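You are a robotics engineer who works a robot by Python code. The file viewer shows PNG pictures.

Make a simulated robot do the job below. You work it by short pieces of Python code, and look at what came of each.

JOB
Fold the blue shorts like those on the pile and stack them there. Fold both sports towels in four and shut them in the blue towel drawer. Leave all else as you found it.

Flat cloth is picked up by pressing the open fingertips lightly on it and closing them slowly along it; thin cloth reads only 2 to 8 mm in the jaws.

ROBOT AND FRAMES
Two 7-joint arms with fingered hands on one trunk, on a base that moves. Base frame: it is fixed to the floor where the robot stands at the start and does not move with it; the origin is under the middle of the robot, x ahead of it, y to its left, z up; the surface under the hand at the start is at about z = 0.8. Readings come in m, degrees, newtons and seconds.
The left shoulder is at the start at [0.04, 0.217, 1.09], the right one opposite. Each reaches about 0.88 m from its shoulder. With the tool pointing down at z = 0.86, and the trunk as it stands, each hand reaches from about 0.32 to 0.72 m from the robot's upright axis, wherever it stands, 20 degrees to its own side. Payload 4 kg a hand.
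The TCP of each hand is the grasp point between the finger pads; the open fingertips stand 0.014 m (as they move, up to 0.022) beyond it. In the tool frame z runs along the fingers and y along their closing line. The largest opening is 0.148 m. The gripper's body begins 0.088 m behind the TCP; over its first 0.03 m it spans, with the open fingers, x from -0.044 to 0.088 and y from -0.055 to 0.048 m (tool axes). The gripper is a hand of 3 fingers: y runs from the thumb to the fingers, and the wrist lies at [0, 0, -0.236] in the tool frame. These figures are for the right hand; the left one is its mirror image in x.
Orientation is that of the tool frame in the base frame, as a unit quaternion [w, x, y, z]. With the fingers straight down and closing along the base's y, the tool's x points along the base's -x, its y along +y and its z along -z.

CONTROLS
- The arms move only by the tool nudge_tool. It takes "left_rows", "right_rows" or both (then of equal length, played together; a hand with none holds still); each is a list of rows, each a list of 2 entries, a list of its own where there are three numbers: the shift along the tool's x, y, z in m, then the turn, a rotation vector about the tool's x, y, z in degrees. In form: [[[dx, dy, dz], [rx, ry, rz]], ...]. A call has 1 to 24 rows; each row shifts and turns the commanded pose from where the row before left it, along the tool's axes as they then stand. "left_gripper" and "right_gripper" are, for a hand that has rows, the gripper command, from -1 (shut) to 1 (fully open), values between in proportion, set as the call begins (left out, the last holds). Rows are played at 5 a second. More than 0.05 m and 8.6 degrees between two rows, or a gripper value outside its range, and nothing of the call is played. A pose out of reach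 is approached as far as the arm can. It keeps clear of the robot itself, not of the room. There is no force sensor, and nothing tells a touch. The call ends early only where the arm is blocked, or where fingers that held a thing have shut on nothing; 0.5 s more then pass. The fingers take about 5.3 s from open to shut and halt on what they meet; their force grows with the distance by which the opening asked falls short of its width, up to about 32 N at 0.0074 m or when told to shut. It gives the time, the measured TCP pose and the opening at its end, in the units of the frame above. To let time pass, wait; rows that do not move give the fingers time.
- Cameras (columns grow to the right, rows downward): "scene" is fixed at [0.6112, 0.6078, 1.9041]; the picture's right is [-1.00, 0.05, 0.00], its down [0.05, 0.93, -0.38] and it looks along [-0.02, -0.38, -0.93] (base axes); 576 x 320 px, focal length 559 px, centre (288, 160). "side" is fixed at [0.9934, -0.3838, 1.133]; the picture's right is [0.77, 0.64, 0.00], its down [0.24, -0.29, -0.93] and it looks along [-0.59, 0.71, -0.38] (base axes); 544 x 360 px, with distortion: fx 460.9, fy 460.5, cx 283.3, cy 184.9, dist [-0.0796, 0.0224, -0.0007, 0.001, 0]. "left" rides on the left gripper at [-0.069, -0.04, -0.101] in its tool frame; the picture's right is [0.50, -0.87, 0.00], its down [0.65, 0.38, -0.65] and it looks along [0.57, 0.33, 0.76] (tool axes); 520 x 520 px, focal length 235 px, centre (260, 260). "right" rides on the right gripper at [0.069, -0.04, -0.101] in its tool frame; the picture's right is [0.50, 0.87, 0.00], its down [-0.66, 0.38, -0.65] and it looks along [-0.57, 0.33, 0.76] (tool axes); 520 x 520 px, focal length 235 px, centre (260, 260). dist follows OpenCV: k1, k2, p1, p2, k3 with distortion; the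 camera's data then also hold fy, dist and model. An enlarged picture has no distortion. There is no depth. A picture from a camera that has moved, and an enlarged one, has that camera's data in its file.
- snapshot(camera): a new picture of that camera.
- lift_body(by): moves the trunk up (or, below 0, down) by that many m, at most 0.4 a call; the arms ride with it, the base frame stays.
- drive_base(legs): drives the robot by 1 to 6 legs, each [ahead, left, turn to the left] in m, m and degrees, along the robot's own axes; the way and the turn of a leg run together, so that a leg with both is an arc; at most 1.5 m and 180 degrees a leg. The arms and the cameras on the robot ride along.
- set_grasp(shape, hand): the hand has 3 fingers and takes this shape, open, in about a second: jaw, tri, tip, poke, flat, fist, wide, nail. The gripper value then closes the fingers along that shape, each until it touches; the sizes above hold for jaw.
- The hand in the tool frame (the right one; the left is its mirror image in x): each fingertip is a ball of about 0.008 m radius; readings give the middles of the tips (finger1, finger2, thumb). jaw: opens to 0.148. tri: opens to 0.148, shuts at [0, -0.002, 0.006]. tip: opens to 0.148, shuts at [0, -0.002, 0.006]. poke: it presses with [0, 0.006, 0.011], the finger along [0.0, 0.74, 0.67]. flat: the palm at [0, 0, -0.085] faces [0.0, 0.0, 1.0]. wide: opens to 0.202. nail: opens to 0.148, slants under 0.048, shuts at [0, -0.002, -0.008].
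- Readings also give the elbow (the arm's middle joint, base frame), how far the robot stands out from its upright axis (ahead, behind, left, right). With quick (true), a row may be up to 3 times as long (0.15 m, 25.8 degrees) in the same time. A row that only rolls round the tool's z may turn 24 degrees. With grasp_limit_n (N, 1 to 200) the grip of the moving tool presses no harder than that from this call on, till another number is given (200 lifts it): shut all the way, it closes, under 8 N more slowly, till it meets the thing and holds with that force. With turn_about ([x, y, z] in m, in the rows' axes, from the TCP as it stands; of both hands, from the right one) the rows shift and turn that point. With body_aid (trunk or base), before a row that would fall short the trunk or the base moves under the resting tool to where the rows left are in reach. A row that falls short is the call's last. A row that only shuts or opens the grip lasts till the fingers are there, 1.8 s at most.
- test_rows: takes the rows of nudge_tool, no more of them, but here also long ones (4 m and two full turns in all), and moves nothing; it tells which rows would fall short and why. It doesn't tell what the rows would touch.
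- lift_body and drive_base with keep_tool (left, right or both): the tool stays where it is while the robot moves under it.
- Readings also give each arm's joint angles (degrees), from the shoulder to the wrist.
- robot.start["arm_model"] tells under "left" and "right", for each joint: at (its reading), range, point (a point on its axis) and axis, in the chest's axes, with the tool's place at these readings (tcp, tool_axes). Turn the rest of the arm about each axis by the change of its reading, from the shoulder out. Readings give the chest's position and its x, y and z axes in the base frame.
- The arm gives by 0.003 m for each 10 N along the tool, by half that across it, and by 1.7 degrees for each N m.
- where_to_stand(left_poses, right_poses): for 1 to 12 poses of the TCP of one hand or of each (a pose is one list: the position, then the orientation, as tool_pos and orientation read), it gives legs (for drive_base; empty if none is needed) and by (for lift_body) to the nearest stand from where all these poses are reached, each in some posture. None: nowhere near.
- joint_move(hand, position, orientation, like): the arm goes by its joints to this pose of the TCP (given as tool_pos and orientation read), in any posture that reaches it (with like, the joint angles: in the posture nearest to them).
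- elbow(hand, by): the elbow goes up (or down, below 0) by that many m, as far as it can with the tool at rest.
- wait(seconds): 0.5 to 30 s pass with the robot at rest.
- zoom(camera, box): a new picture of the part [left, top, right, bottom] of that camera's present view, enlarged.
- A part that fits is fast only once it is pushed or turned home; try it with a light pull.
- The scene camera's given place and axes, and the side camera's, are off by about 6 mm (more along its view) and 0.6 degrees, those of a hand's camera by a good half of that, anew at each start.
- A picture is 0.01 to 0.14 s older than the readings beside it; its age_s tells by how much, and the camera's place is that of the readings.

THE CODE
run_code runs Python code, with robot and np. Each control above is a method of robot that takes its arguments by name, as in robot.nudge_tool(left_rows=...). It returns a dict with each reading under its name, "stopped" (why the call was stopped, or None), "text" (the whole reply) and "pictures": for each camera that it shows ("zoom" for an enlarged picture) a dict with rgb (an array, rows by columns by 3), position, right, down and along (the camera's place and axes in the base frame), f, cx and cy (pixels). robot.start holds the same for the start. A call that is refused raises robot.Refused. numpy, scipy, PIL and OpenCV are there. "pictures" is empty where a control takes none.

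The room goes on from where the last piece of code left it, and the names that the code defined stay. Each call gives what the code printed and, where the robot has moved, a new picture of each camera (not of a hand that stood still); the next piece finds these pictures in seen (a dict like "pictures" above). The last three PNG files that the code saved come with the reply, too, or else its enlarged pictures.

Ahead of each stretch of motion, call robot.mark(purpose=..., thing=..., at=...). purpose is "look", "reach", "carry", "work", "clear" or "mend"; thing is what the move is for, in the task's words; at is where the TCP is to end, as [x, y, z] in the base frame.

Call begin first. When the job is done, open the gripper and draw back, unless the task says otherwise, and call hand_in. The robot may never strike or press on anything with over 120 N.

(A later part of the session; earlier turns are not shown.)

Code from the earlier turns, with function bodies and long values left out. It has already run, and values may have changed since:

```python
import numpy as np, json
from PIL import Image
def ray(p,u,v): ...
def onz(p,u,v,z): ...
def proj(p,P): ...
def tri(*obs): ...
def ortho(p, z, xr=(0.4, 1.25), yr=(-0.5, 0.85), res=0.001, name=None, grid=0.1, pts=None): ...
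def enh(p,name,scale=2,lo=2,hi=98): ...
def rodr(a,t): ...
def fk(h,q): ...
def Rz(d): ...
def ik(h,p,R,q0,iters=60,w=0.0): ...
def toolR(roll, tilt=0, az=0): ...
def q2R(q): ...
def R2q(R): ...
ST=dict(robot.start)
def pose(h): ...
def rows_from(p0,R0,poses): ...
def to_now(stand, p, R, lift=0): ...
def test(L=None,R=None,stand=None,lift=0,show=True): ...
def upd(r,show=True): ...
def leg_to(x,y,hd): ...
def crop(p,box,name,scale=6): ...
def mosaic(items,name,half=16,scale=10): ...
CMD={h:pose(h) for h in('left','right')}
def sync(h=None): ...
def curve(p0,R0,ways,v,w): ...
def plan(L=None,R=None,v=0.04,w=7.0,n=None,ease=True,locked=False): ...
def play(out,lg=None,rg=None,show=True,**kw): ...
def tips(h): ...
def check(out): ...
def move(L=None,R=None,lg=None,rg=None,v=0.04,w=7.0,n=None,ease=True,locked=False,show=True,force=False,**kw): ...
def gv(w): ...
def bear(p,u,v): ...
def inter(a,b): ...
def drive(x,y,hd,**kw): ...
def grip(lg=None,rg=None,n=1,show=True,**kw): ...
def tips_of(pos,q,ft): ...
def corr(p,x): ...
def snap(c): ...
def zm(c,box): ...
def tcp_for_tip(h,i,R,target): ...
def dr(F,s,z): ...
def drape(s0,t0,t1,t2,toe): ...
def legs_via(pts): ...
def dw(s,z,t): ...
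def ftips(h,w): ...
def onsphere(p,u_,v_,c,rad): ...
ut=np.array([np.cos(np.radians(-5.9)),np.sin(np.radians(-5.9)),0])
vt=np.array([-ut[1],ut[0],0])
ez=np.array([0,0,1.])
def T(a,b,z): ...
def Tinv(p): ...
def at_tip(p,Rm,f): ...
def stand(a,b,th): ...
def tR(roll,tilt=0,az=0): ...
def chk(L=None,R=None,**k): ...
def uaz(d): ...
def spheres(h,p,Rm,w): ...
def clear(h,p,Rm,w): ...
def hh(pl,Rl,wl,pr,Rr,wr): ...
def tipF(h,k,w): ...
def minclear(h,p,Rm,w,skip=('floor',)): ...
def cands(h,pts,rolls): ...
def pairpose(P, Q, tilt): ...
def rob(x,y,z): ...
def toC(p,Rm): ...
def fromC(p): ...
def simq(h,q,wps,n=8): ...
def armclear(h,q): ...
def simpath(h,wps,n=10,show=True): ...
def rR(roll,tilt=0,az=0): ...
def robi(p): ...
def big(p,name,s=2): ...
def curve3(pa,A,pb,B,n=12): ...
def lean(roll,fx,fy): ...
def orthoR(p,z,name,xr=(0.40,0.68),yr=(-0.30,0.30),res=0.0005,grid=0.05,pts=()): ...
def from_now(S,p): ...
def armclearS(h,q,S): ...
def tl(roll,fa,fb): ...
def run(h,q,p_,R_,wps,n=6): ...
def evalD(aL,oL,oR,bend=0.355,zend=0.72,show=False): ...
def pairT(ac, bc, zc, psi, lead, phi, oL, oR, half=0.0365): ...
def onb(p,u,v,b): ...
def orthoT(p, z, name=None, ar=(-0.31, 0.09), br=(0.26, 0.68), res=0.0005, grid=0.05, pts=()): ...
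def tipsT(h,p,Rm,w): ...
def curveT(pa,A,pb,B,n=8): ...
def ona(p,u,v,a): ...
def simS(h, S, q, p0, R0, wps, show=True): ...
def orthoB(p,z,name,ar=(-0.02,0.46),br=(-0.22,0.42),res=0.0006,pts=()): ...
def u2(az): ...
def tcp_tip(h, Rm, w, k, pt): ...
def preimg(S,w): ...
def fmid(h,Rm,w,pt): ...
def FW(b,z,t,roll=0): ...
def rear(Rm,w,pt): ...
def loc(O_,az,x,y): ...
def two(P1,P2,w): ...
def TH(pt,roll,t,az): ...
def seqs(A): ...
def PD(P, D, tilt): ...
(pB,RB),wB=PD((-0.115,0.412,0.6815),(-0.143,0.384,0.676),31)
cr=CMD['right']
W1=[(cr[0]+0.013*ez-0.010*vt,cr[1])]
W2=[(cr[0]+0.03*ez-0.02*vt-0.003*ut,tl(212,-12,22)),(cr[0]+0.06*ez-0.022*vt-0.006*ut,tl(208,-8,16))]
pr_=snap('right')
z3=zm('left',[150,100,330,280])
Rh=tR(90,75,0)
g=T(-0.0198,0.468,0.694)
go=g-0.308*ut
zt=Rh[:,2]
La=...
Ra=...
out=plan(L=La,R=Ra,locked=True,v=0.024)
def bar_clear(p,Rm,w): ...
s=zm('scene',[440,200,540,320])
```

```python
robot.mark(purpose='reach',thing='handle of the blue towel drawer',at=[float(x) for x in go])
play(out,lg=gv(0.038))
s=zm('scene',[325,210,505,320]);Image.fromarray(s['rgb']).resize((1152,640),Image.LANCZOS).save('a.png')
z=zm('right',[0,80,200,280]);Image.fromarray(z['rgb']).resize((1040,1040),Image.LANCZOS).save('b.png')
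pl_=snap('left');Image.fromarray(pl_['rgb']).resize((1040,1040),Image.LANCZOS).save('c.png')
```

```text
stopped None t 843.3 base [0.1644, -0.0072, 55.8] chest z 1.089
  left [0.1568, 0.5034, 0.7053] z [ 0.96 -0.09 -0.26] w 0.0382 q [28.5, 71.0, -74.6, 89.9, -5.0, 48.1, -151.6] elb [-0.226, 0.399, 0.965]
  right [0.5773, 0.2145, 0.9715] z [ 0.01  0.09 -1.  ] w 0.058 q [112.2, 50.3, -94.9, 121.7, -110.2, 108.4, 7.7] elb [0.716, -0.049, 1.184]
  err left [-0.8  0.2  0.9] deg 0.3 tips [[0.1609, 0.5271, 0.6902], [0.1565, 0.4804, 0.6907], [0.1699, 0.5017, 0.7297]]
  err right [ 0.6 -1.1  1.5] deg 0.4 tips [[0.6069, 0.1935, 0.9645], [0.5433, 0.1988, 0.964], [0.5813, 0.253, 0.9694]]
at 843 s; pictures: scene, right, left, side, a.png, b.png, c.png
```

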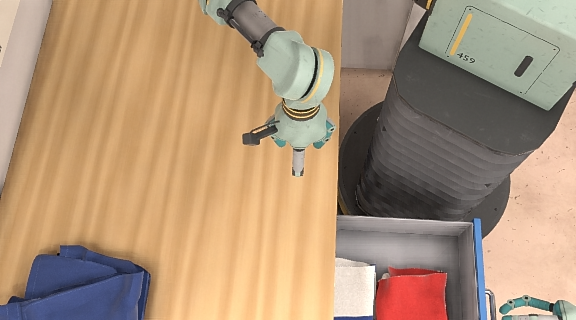

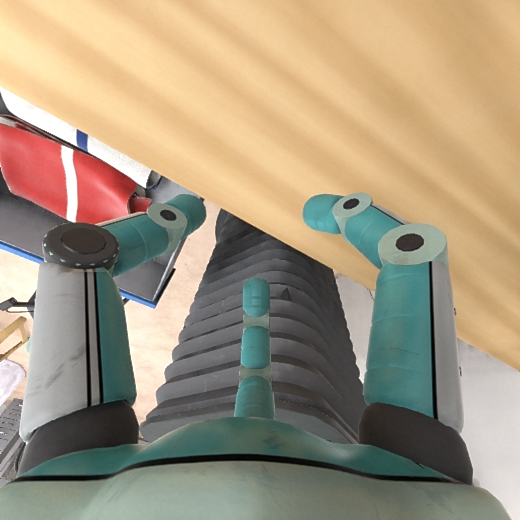

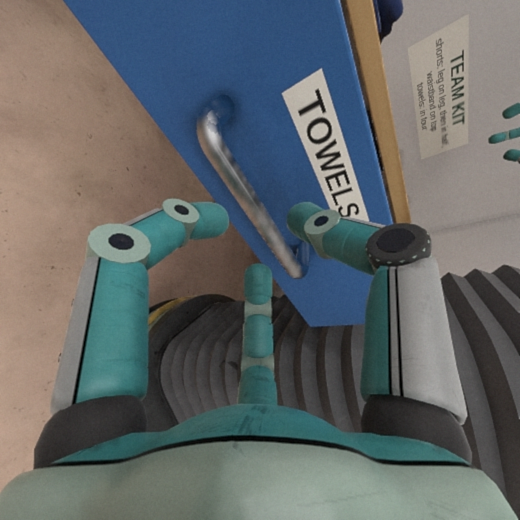

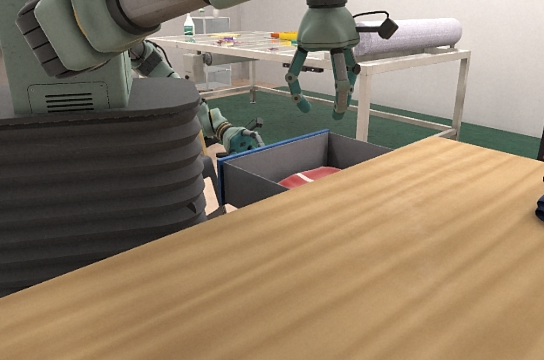

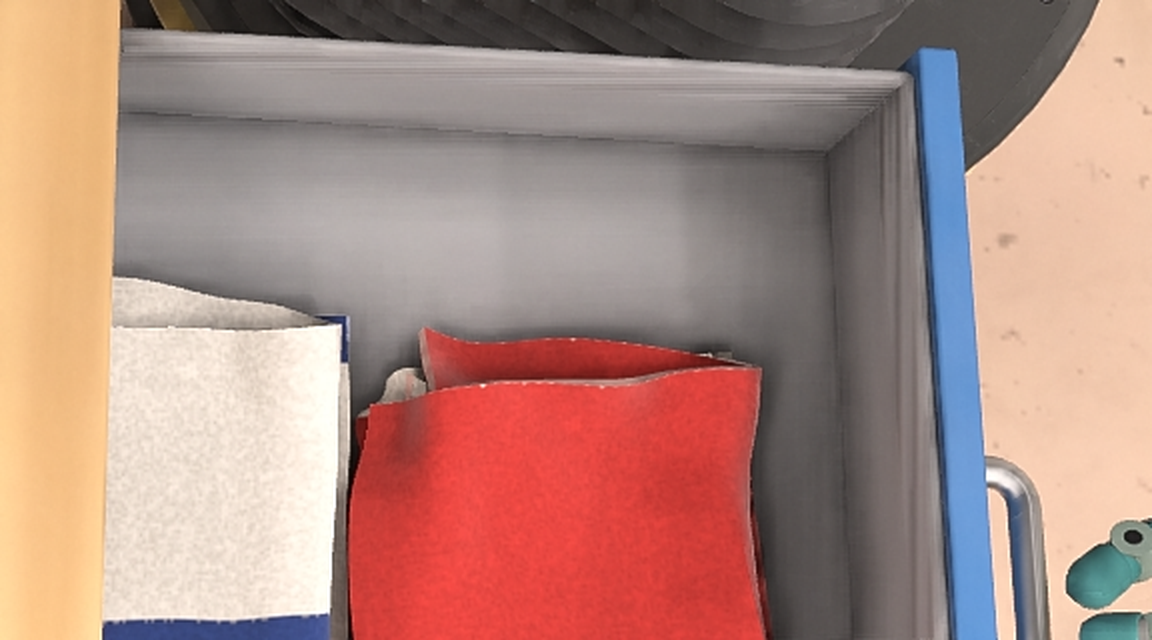

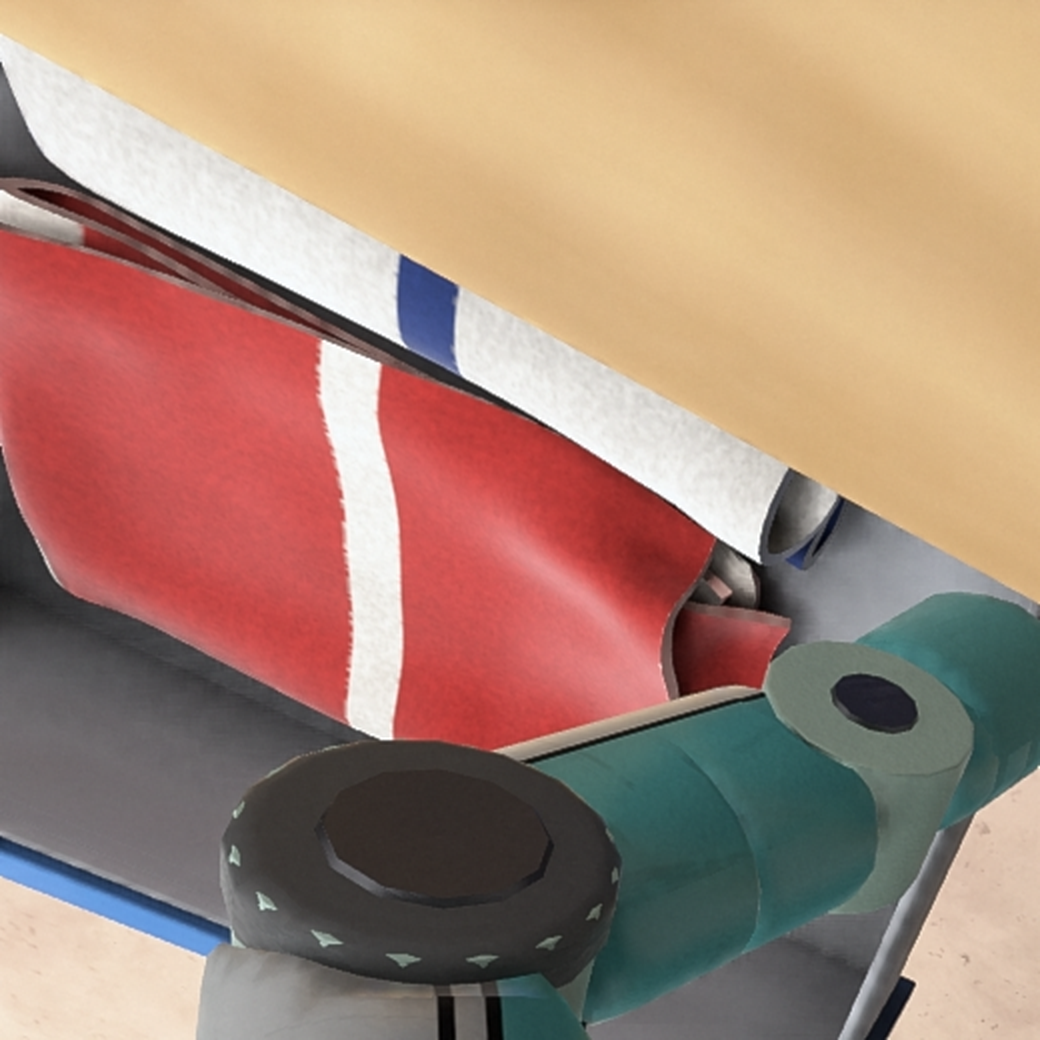

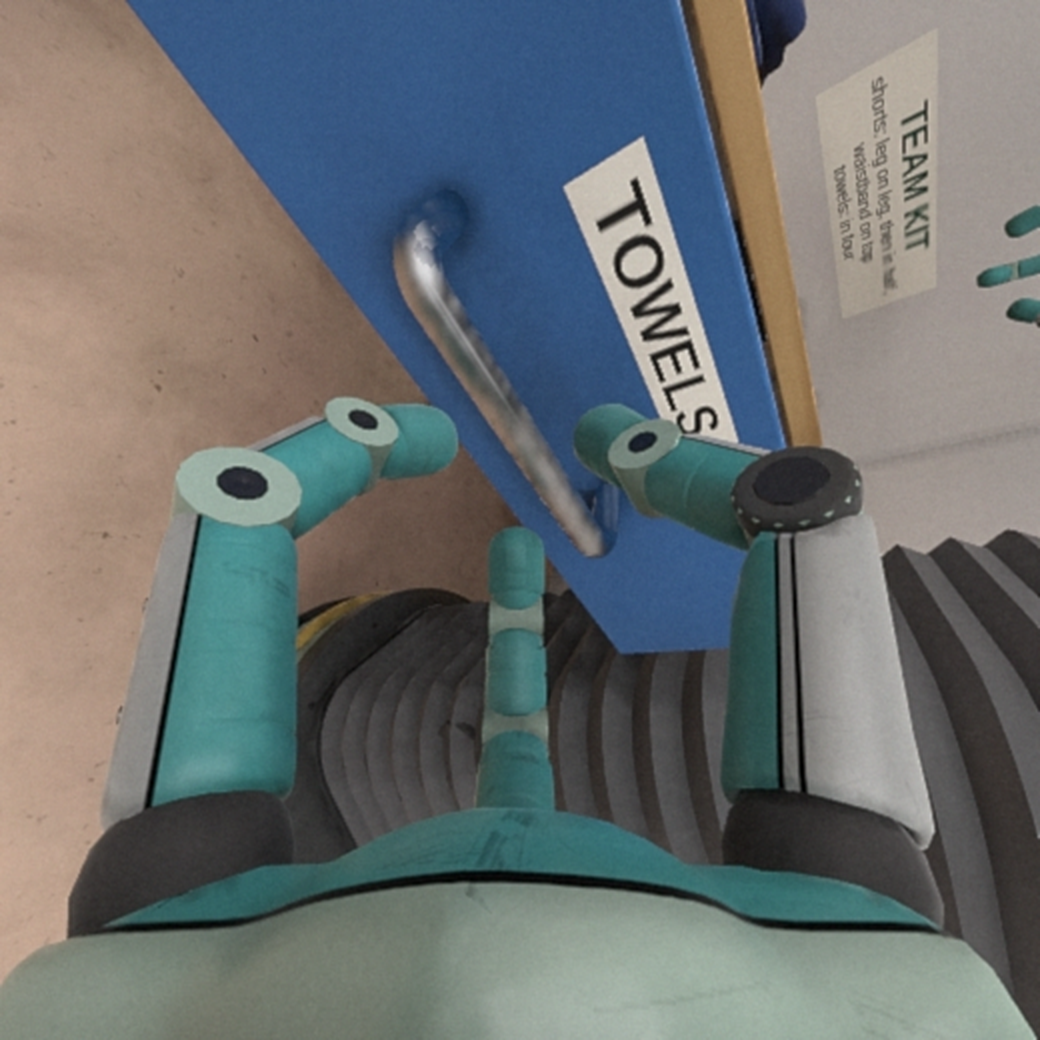

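```python
move(L=[(go,Rh)],n=4,show=False)
robot.mark(purpose='work',thing='shut the blue towel drawer',at=[float(x) for x in g])
grip(lg=-0.95,n=2,grasp_limit_n=25)
print(Tinv(pose('left')[0]).round(4))
r=move(L=[(g-0.012*ut,Rh)],v=0.016)
print(Tinv(pose('left')[0]).round(4),[Tinv(t).round(4).tolist() for t in tips('left')])
pl_=snap('left');Image.fromarray(pl_['rgb']).resize((1040,1040),Image.LANCZOS).save('c.png')
s=zm('scene',[310,200,410,320]);orthoT(s,0.773,'a.png',ar=(-0.10,0.06),br=(0.24,0.50),res=0.0003,grid=0.02)
```

```text
stopped None t 846.6 base [0.1644, -0.0072, 55.8] chest z 1.089
  left [0.1956, 0.4995, 0.695] z [ 0.96 -0.09 -0.26] w 0.0032 q [29.9, 66.4, -74.4, 90.1, -5.3, 42.4, -148.5] elb [-0.207, 0.405, 0.944]
  right [0.5774, 0.2145, 0.9715] z [ 0.01  0.09 -1.  ] w 0.058 q [112.2, 50.3, -94.9, 121.7, -110.2, 108.4, 7.7] elb [0.716, -0.049, 1.184]
  tips left [[-0.0093, 0.0053, 0.0057], [0.0081, 0.0048, 0.0065], [0.0, -0.0099, 0.0064]] err [-0.4  0.3  1. ]
[-0.3283  0.4682  0.695 ]
stopped None t 851.2 base [0.1644, -0.0072, 55.8] chest z 1.0895
  left [0.4815, 0.471, 0.6919] z [ 0.96 -0.1  -0.26] w 0.0043 q [48.1, 32.0, -83.2, 78.1, -4.6, 14.4, -129.0] elb [0.007, 0.443, 0.875]
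  right [0.5766, 0.2145, 0.9719] z [ 0.01  0.09 -1.  ] w 0.058 q [112.1, 50.4, -94.9, 121.7, -110.2, 108.4, 7.7] elb [0.716, -0.049, 1.184]
  err left [-9.   2.2 -2.1] deg 0.2 tips [[0.4865, 0.4798, 0.6853], [0.4856, 0.4614, 0.6848], [0.4883, 0.4704, 0.701]]
[-0.041   0.4693  0.6919] [[-0.0369, 0.4786, 0.6853], [-0.0359, 0.4602, 0.6848], [-0.0341, 0.4694, 0.701]]
at 851 s; pictures: scene, left, side, c.png, a.png
```

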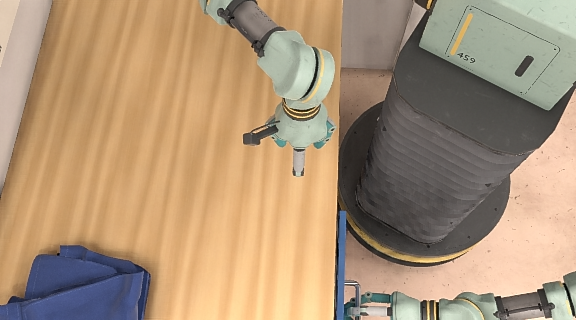

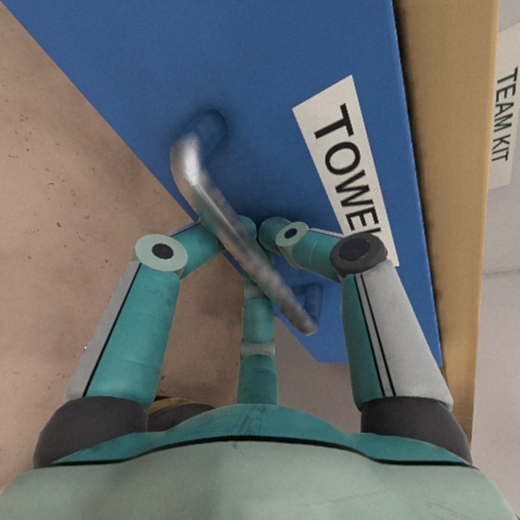

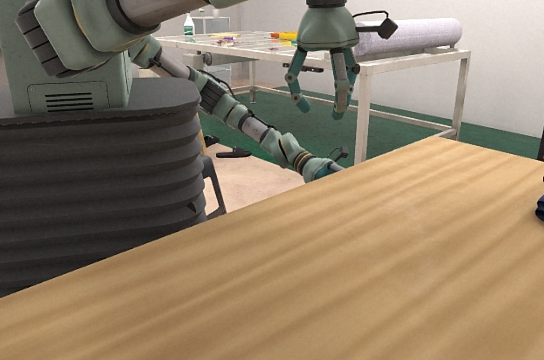

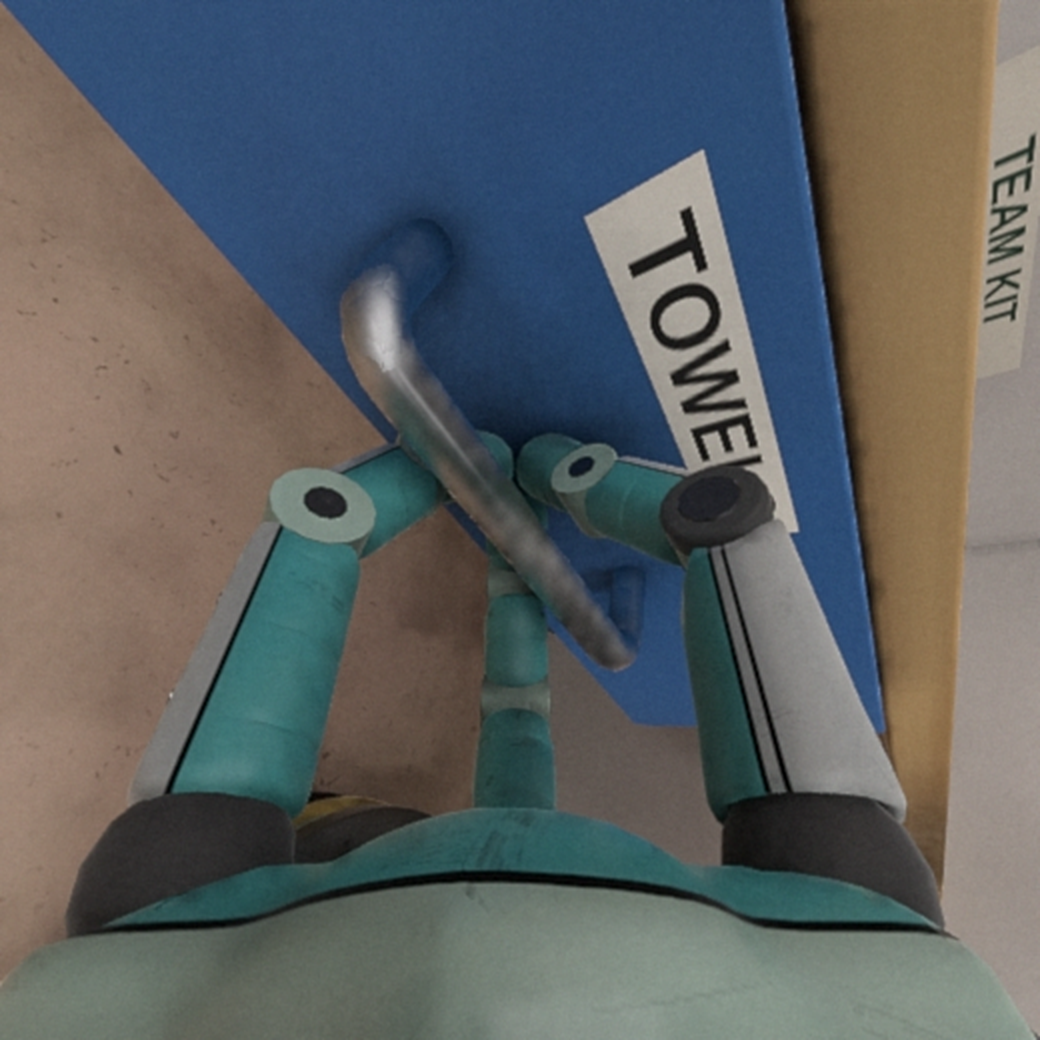

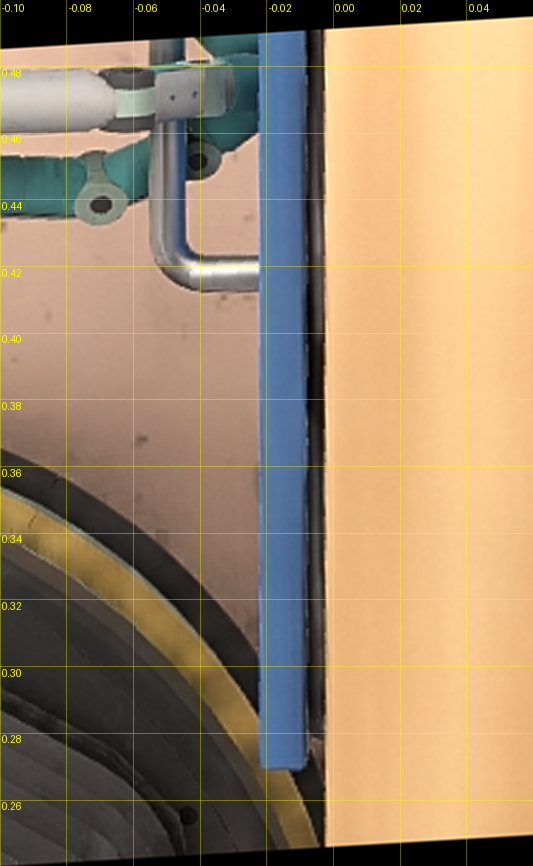

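```python
robot.mark(purpose='work',thing='shut the blue towel drawer',at=[float(x) for x in g+0.009*ut])
r=move(L=[(g+0.020*ut,Rh)],v=0.007)
print(Tinv(pose('left')[0]).round(4),Tinv(CMD['left'][0]).round(4))
s=zm('scene',[310,200,410,320]);orthoT(s,0.698,'a.png',ar=(-0.10,0.06),br=(0.24,0.50),res=0.0003,grid=0.02)
pl_=snap('left');Image.fromarray(pl_['rgb']).resize((1040,1040),Image.LANCZOS).save('c.png')
```

```text
stopped None t 852.7 base [0.1644, -0.0072, 55.8] chest z 1.0895
  left [0.5119, 0.4679, 0.6929] z [ 0.96 -0.1  -0.26] w 0.0043 q [49.6, 27.6, -84.0, 73.8, -5.0, 14.2, -127.6] elb [0.036, 0.441, 0.874]
  right [0.5766, 0.2144, 0.9719] z [ 0.01  0.09 -1.  ] w 0.058 q [112.1, 50.3, -94.9, 121.7, -110.2, 108.4, 7.7] elb [0.716, -0.049, 1.184]
  err left [-10.4   2.4  -1.1] deg 0.1 tips [[0.5169, 0.4767, 0.6863], [0.516, 0.4583, 0.6858], [0.5192, 0.4664, 0.6998]]
[-0.0104  0.4693  0.6929] [2.00e-04 4.68e-01 6.94e-01]
at 853 s; pictures: scene, left, side, a.png, c.png
```

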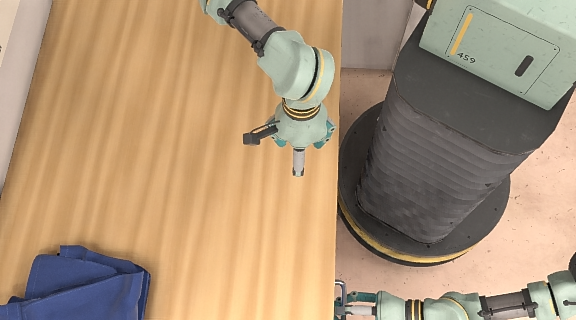

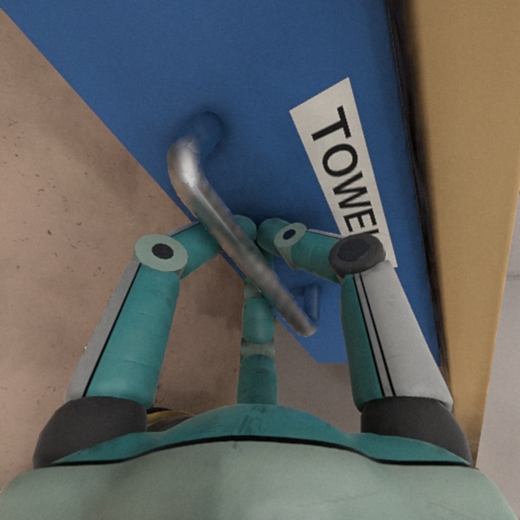

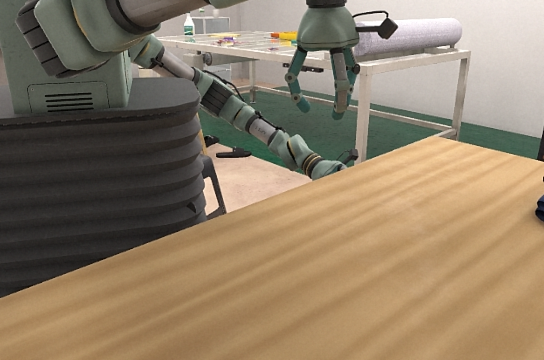

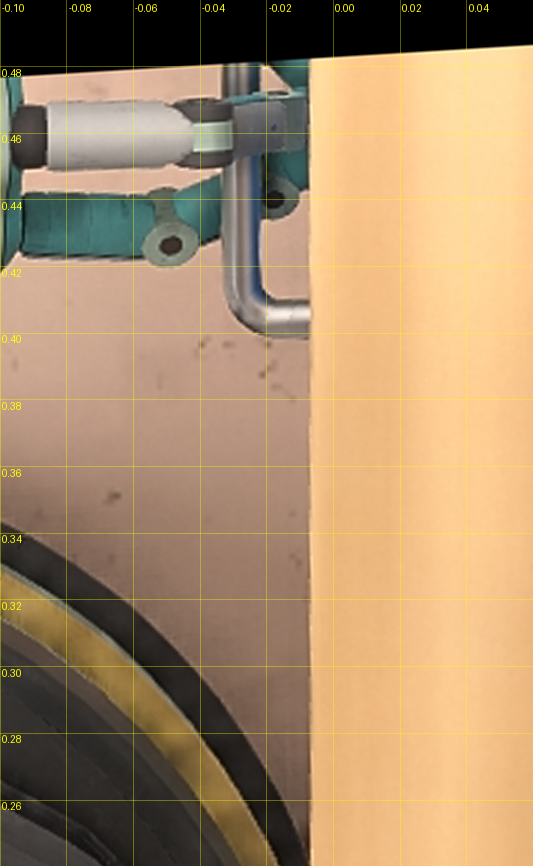

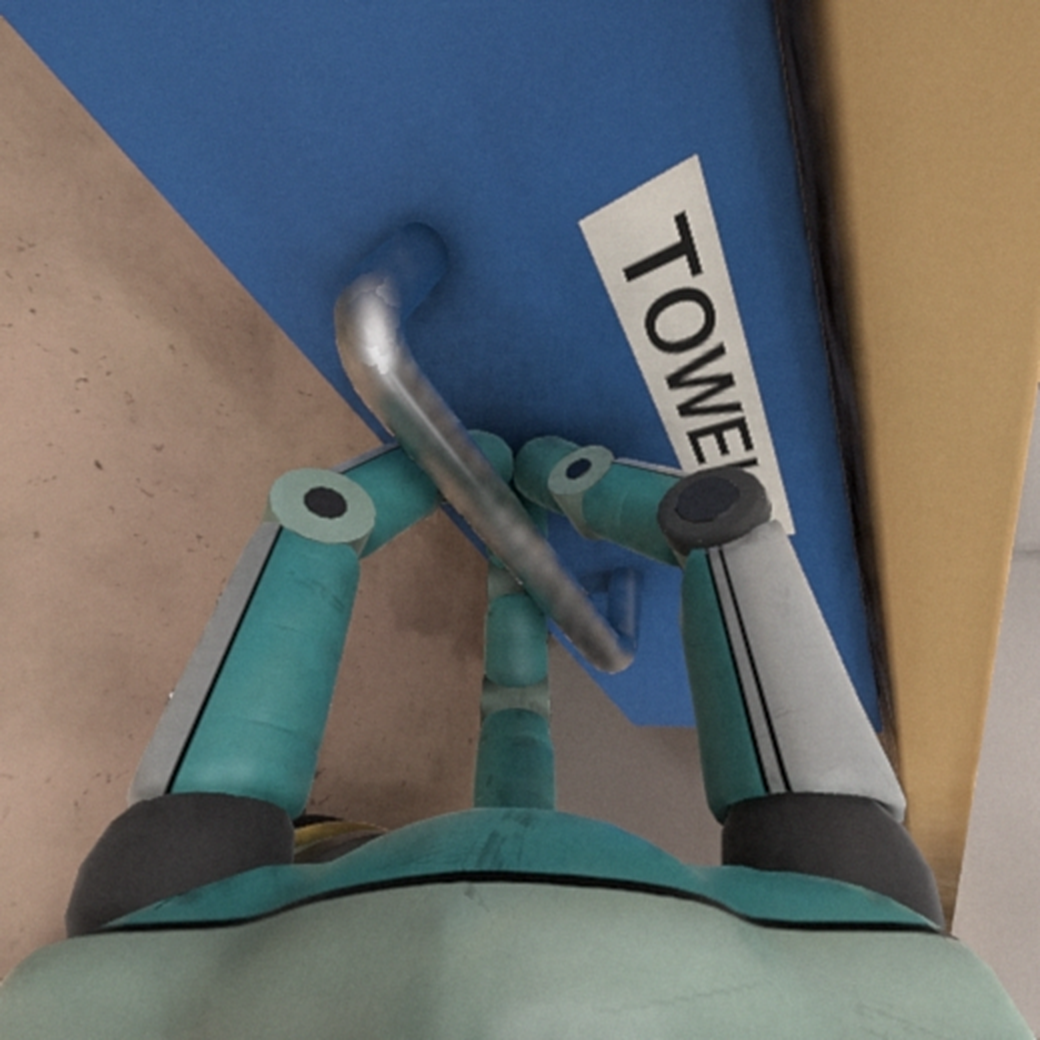

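```python
p_before=Tinv(pose('left')[0])
move(L=[(g+0.0225*ut,Rh)],n=1,ease=False,show=False)
print(p_before.round(4),Tinv(pose('left')[0]).round(4))
robot.mark(purpose='clear',thing='handle of the blue towel drawer',at=[float(x) for x in T(-0.17,0.46,0.90)])
move(L=[(g+0.002*ut,Rh)],n=3,ease=False,show=False)
grip(lg=gv(0.045),n=2)
pl_=snap('left');Image.fromarray(pl_['rgb']).resize((1040,1040),Image.LANCZOS).save('c.png')
Lb=[(g-0.045*zt,Rh),(T(-0.12,0.468,0.745),tR(85,68,0)),(T(-0.165,0.465,0.83),tR(70,50,0)),(T(-0.17,0.46,0.90),tR(60,35,0))]
print(simpath('left',Lb),[clear('left',*x,0.1)['table'] for x in Lb])
```

```text
[-0.0104  0.4693  0.6929] [-0.0098  0.4694  0.6933]
stopped None t 856.1 base [0.1644, -0.0072, 55.8] chest z 1.0895
  left [0.5019, 0.4684, 0.6932] z [ 0.96 -0.1  -0.26] w 0.0457 q [49.1, 29.4, -83.5, 75.8, -5.5, 14.2, -127.5] elb [0.024, 0.442, 0.875]
  right [0.5783, 0.2139, 0.9712] z [ 0.01  0.09 -1.  ] w 0.058 q [112.2, 50.4, -94.9, 121.9, -110.2, 108.4, 7.9] elb [0.716, -0.049, 1.185]
  tips left [[-0.0272, 0.0157, 0.0061], [0.0255, 0.0149, 0.0057], [0.0002, -0.0313, 0.006]] err [-2.5  1.  -0.8]
   left [48.0, 36.0, -83.0, 82.0, -5.0, 15.0, -128.0] 0.0001 elbow [-0.533, 0.394, 0.884]
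   left [61.0, 47.0, -96.0, 98.0, -4.0, 5.0, -121.0] 0.0001 elbow [-0.584, 0.42, 0.957]
   left [109.0, 44.0, -141.0, 114.0, 4.0, -3.0, -112.0] 0.0001 elbow [-0.56, 0.447, 1.16]
   left [126.0, 37.0, -143.0, 115.0, -73.0, 21.0, -42.0] 0.0001 elbow [-0.532, 0.421, 1.251]
  min clear {'table': 0.191, 'front': -0.06, 'near': 0.127, 'far': 0.12, 'wall': 0.799}
-1 ['0.036 tip', '0.084 tip', '0.134 tip', '0.167 tip']
at 856 s; pictures: scene, left, side, c.png
```

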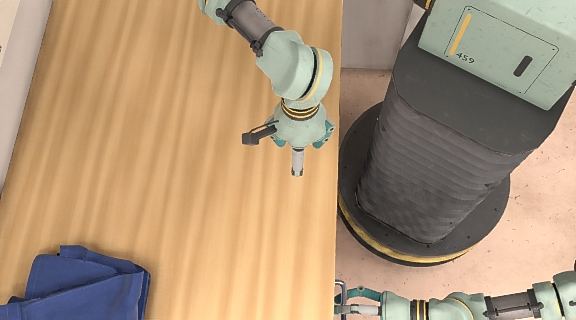

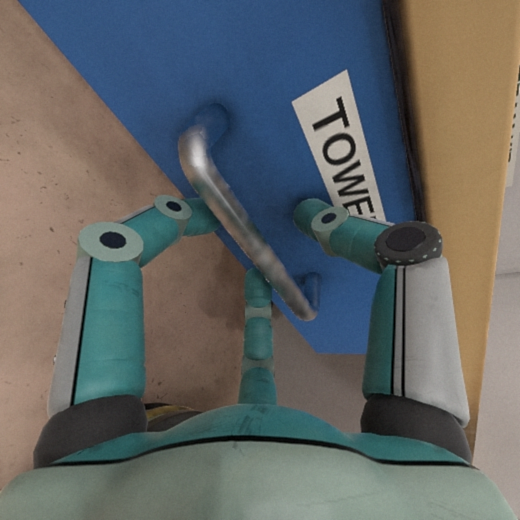

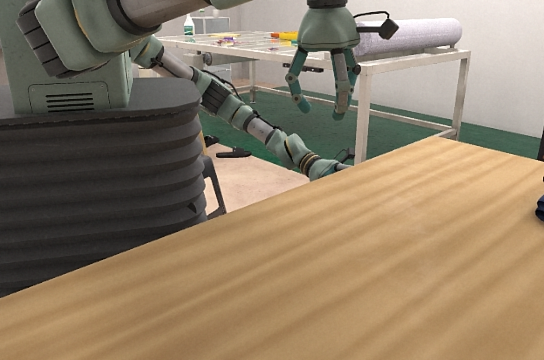

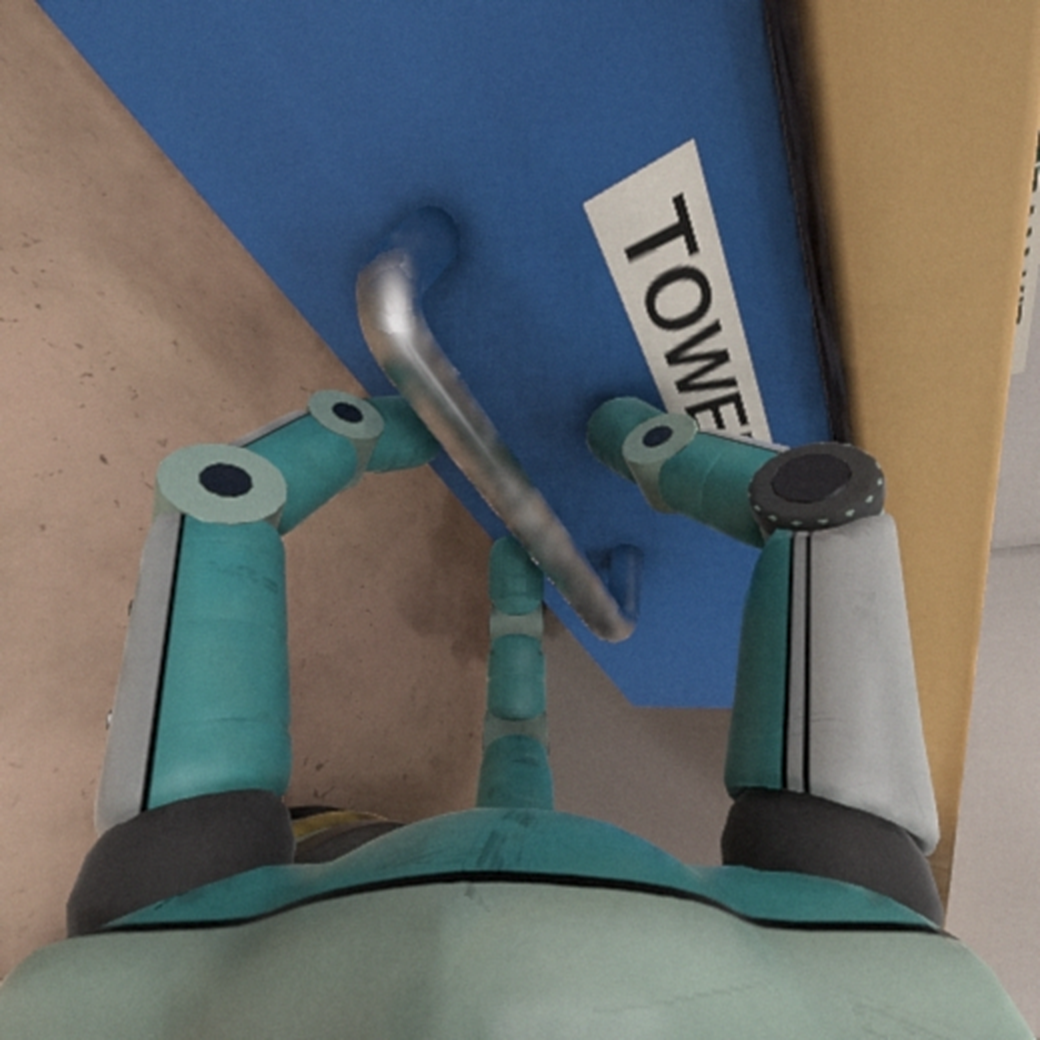

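```python
Lb1=[(g-0.045*ut+0.003*ez,Rh)]
Lb2=[(g-0.15*ut+0.02*ez,tR(90,76,0))]
print(simpath('left',Lb1+Lb2,show=True))
robot.mark(purpose='clear',thing='handle of the blue towel drawer',at=[float(x) for x in Lb2[-1][0]])
move(L=Lb1,n=3,ease=False,show=False)
cr=CMD['right']
move(L=Lb2,R=[(cr[0]+0.02*ez,cr[1])],lg=1,rg=1,n=9)
r=grip(lg=1,rg=1,n=2,show=False);print(ST['left_width'],ST['right_width'])
s=zm('scene',[310,200,410,320]);orthoT(s,0.698,'a.png',ar=(-0.10,0.06),br=(0.24,0.50),res=0.0003,grid=0.02)
z=zm('scene',[0,210,198,320]);Image.fromarray(z['rgb']).resize((1152,640),Image.LANCZOS).save('b.png')
pl_=snap('left');Image.fromarray(pl_['rgb']).resize((1040,1040),Image.LANCZOS).save('c.png')
```

```text
left [47.0, 36.0, -82.0, 81.0, -6.0, 16.0, -129.0] 0.0001 elbow [-0.532, 0.391, 0.879]
   left [41.0, 50.0, -78.0, 91.0, -7.0, 22.0, -133.0] 0.0003 elbow [-0.626, 0.374, 0.903]
  min clear {'table': 0.191, 'front': -0.06, 'near': 0.127, 'far': 0.12, 'wall': 0.785}
-0.06
stopped None t 860.5 base [0.1644, -0.0072, 55.8] chest z 1.0885
  left [0.352, 0.4836, 0.7142] z [ 0.96 -0.1  -0.25] w 0.1476 q [42.3, 51.2, -79.7, 92.9, -3.7, 20.9, -134.5] elb [-0.114, 0.44, 0.907]
  right [0.5775, 0.2141, 0.9909] z [ 0.01  0.09 -1.  ] w 0.148 q [114.6, 49.9, -94.2, 120.3, -108.7, 110.6, 5.9] elb [0.713, -0.05, 1.195]
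  err left [-1.2  0.6  0.2] deg 0.3 tips [[0.355, 0.5547, 0.6734], [0.34, 0.414, 0.6725], [0.3781, 0.4805, 0.7925]]
  err right [ 0.8 -1.5  0.9] deg 0.4 tips [[0.6444, 0.1672, 0.9812], [0.5031, 0.1807, 0.9815], [0.5851, 0.2963, 0.9923]]
0.1476 0.148
at 861 s; pictures: scene, right, left, side, a.png, b.png, c.png
```

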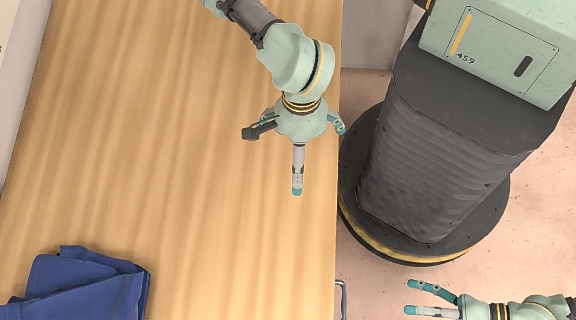

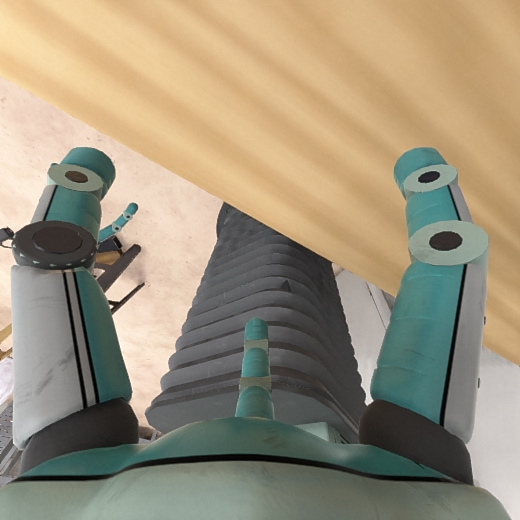

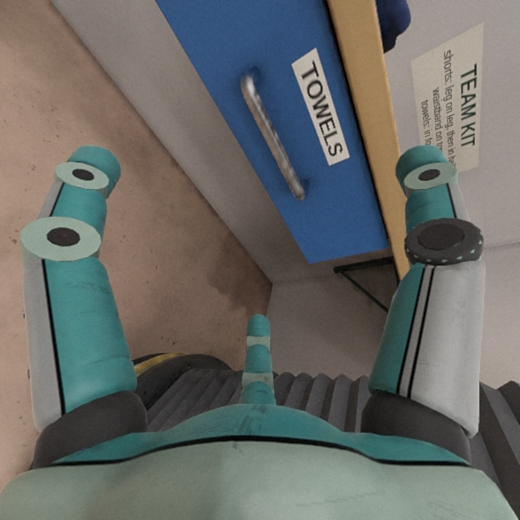

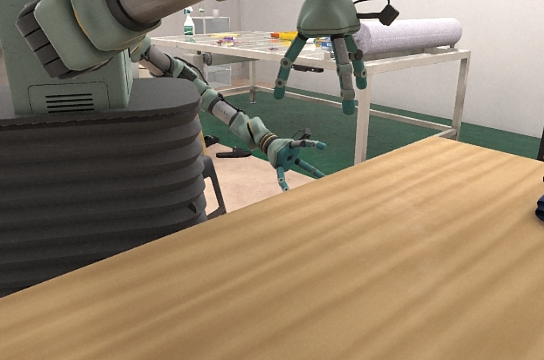

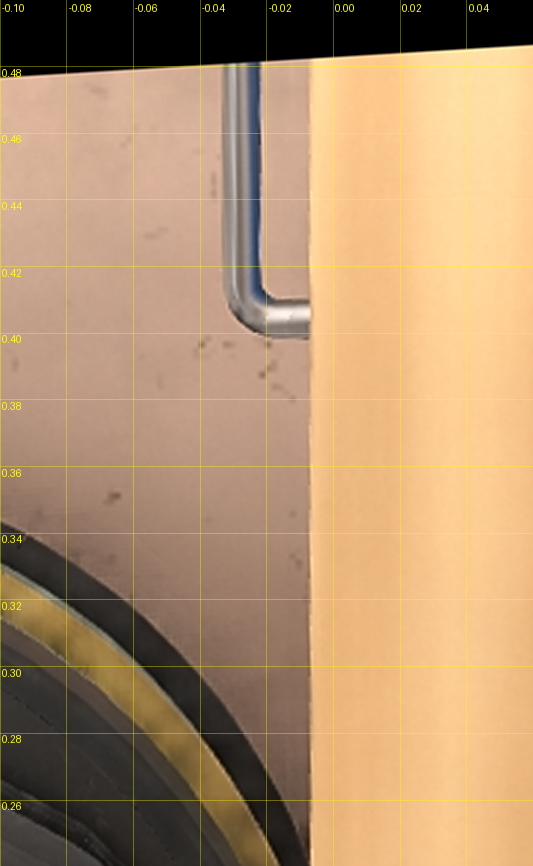

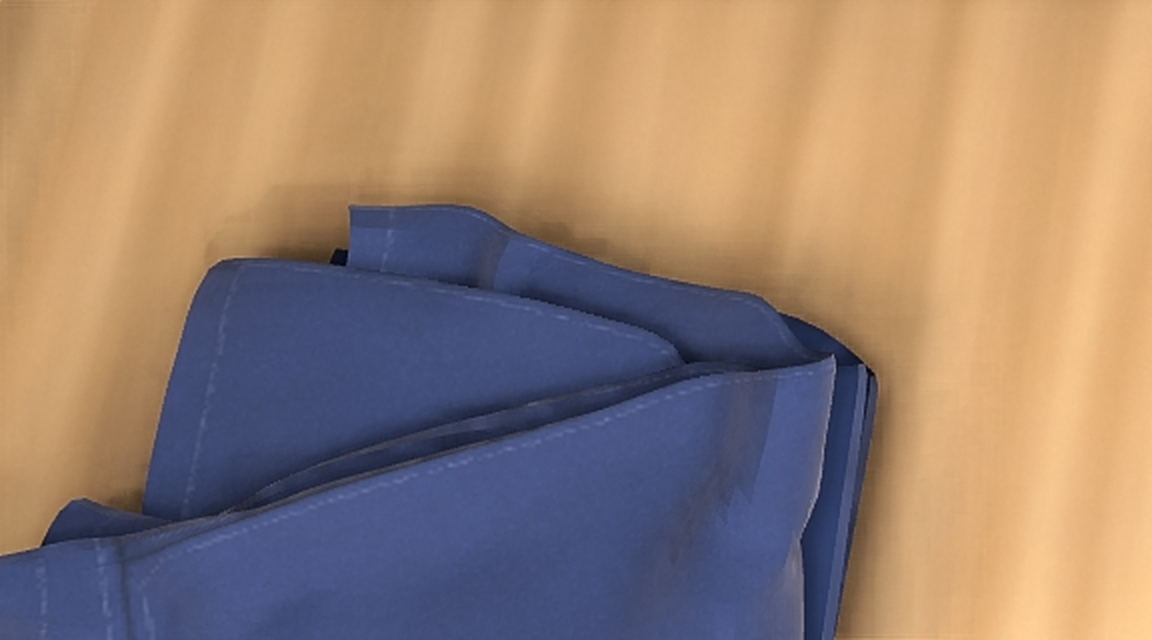

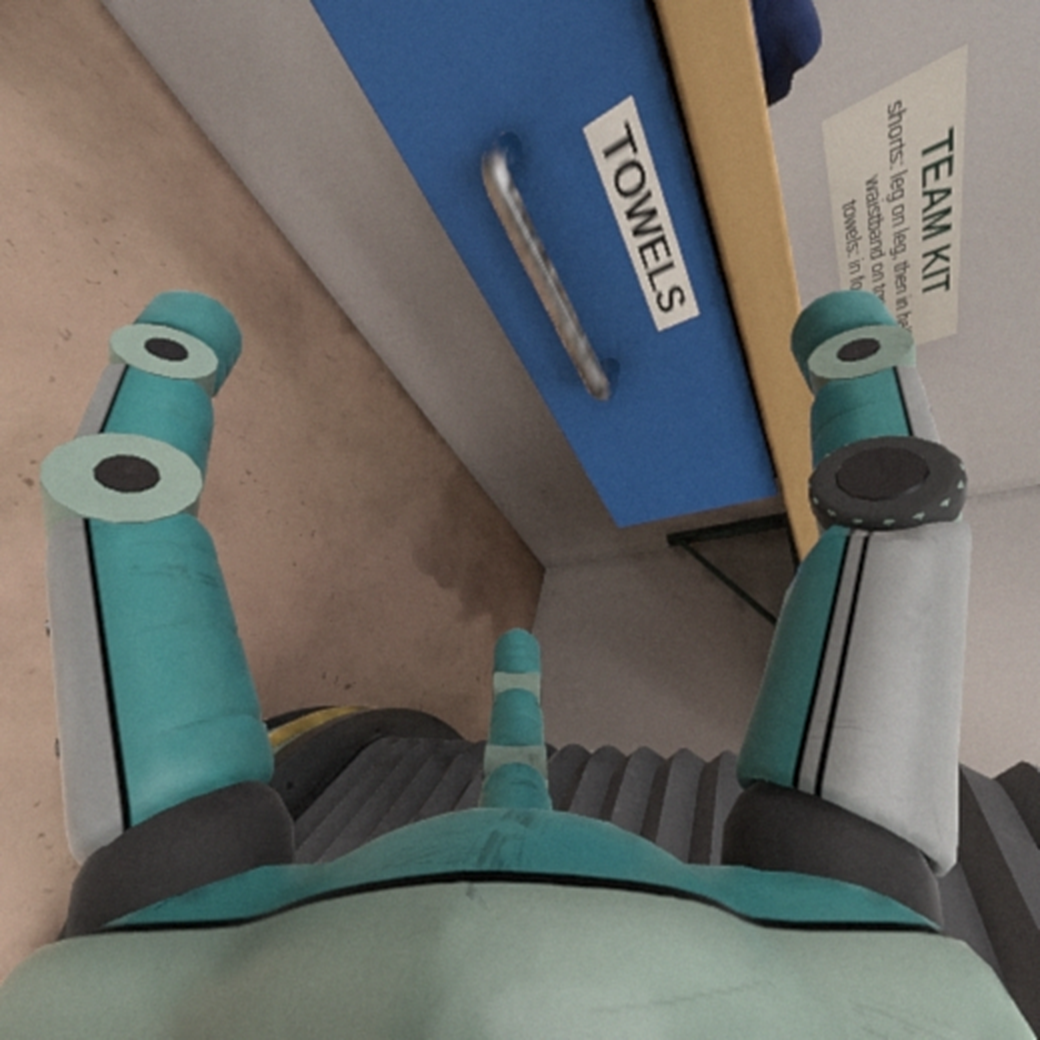

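```python
from PIL import Image
for cam in ("scene","side"):
    r = robot.snapshot(camera=cam)
    p = r["pictures"][cam]
    im = Image.fromarray(np.asarray(p["rgb"]).astype(np.uint8))
    im = im.resize((im.width*2, im.height*2), Image.LANCZOS)
    im.save(f"final_{cam}.png")
print(r["text"][:1500])
```

```text
taken
at 861 s; pictures: final_scene.png, final_side.png
```

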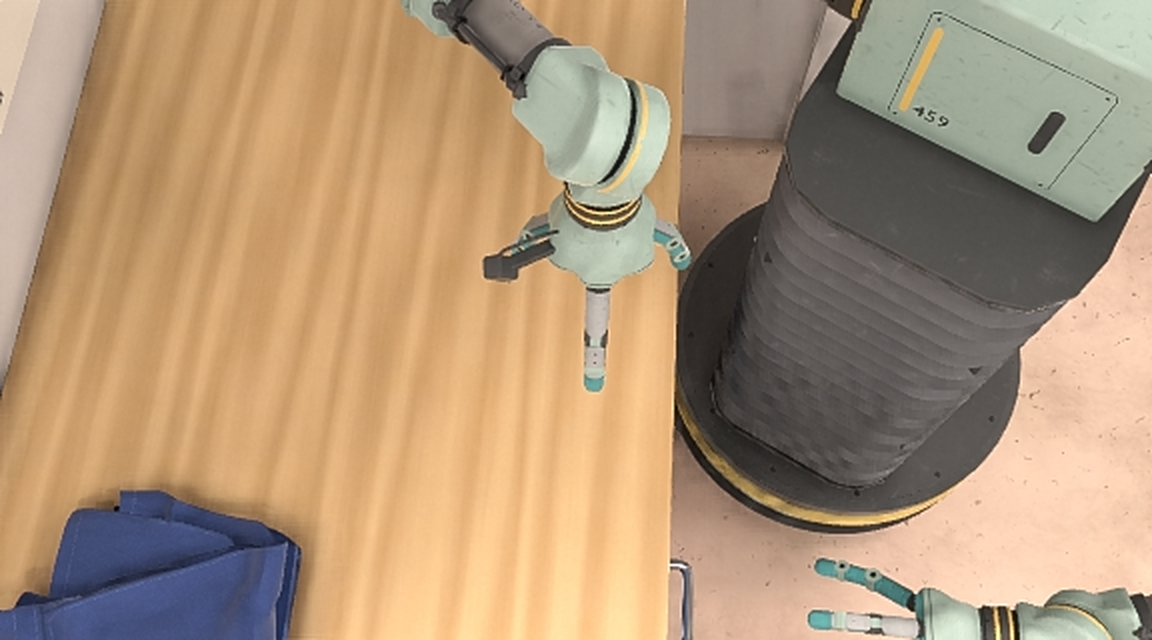

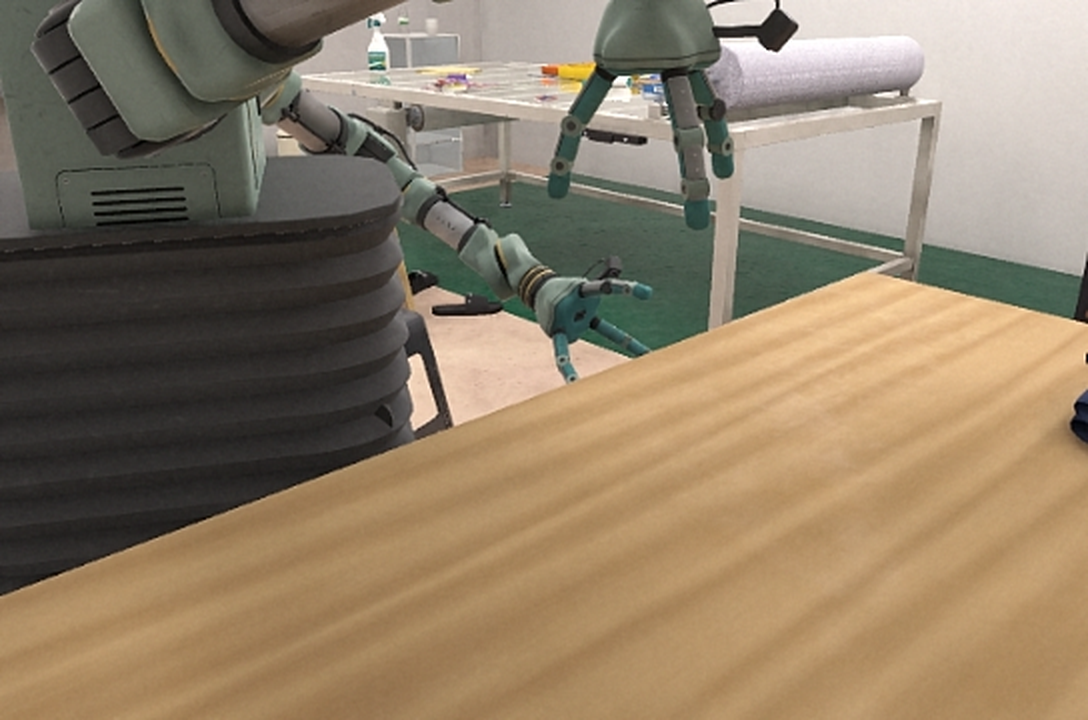

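Request:
hand_in()

```text
Handed in.
```

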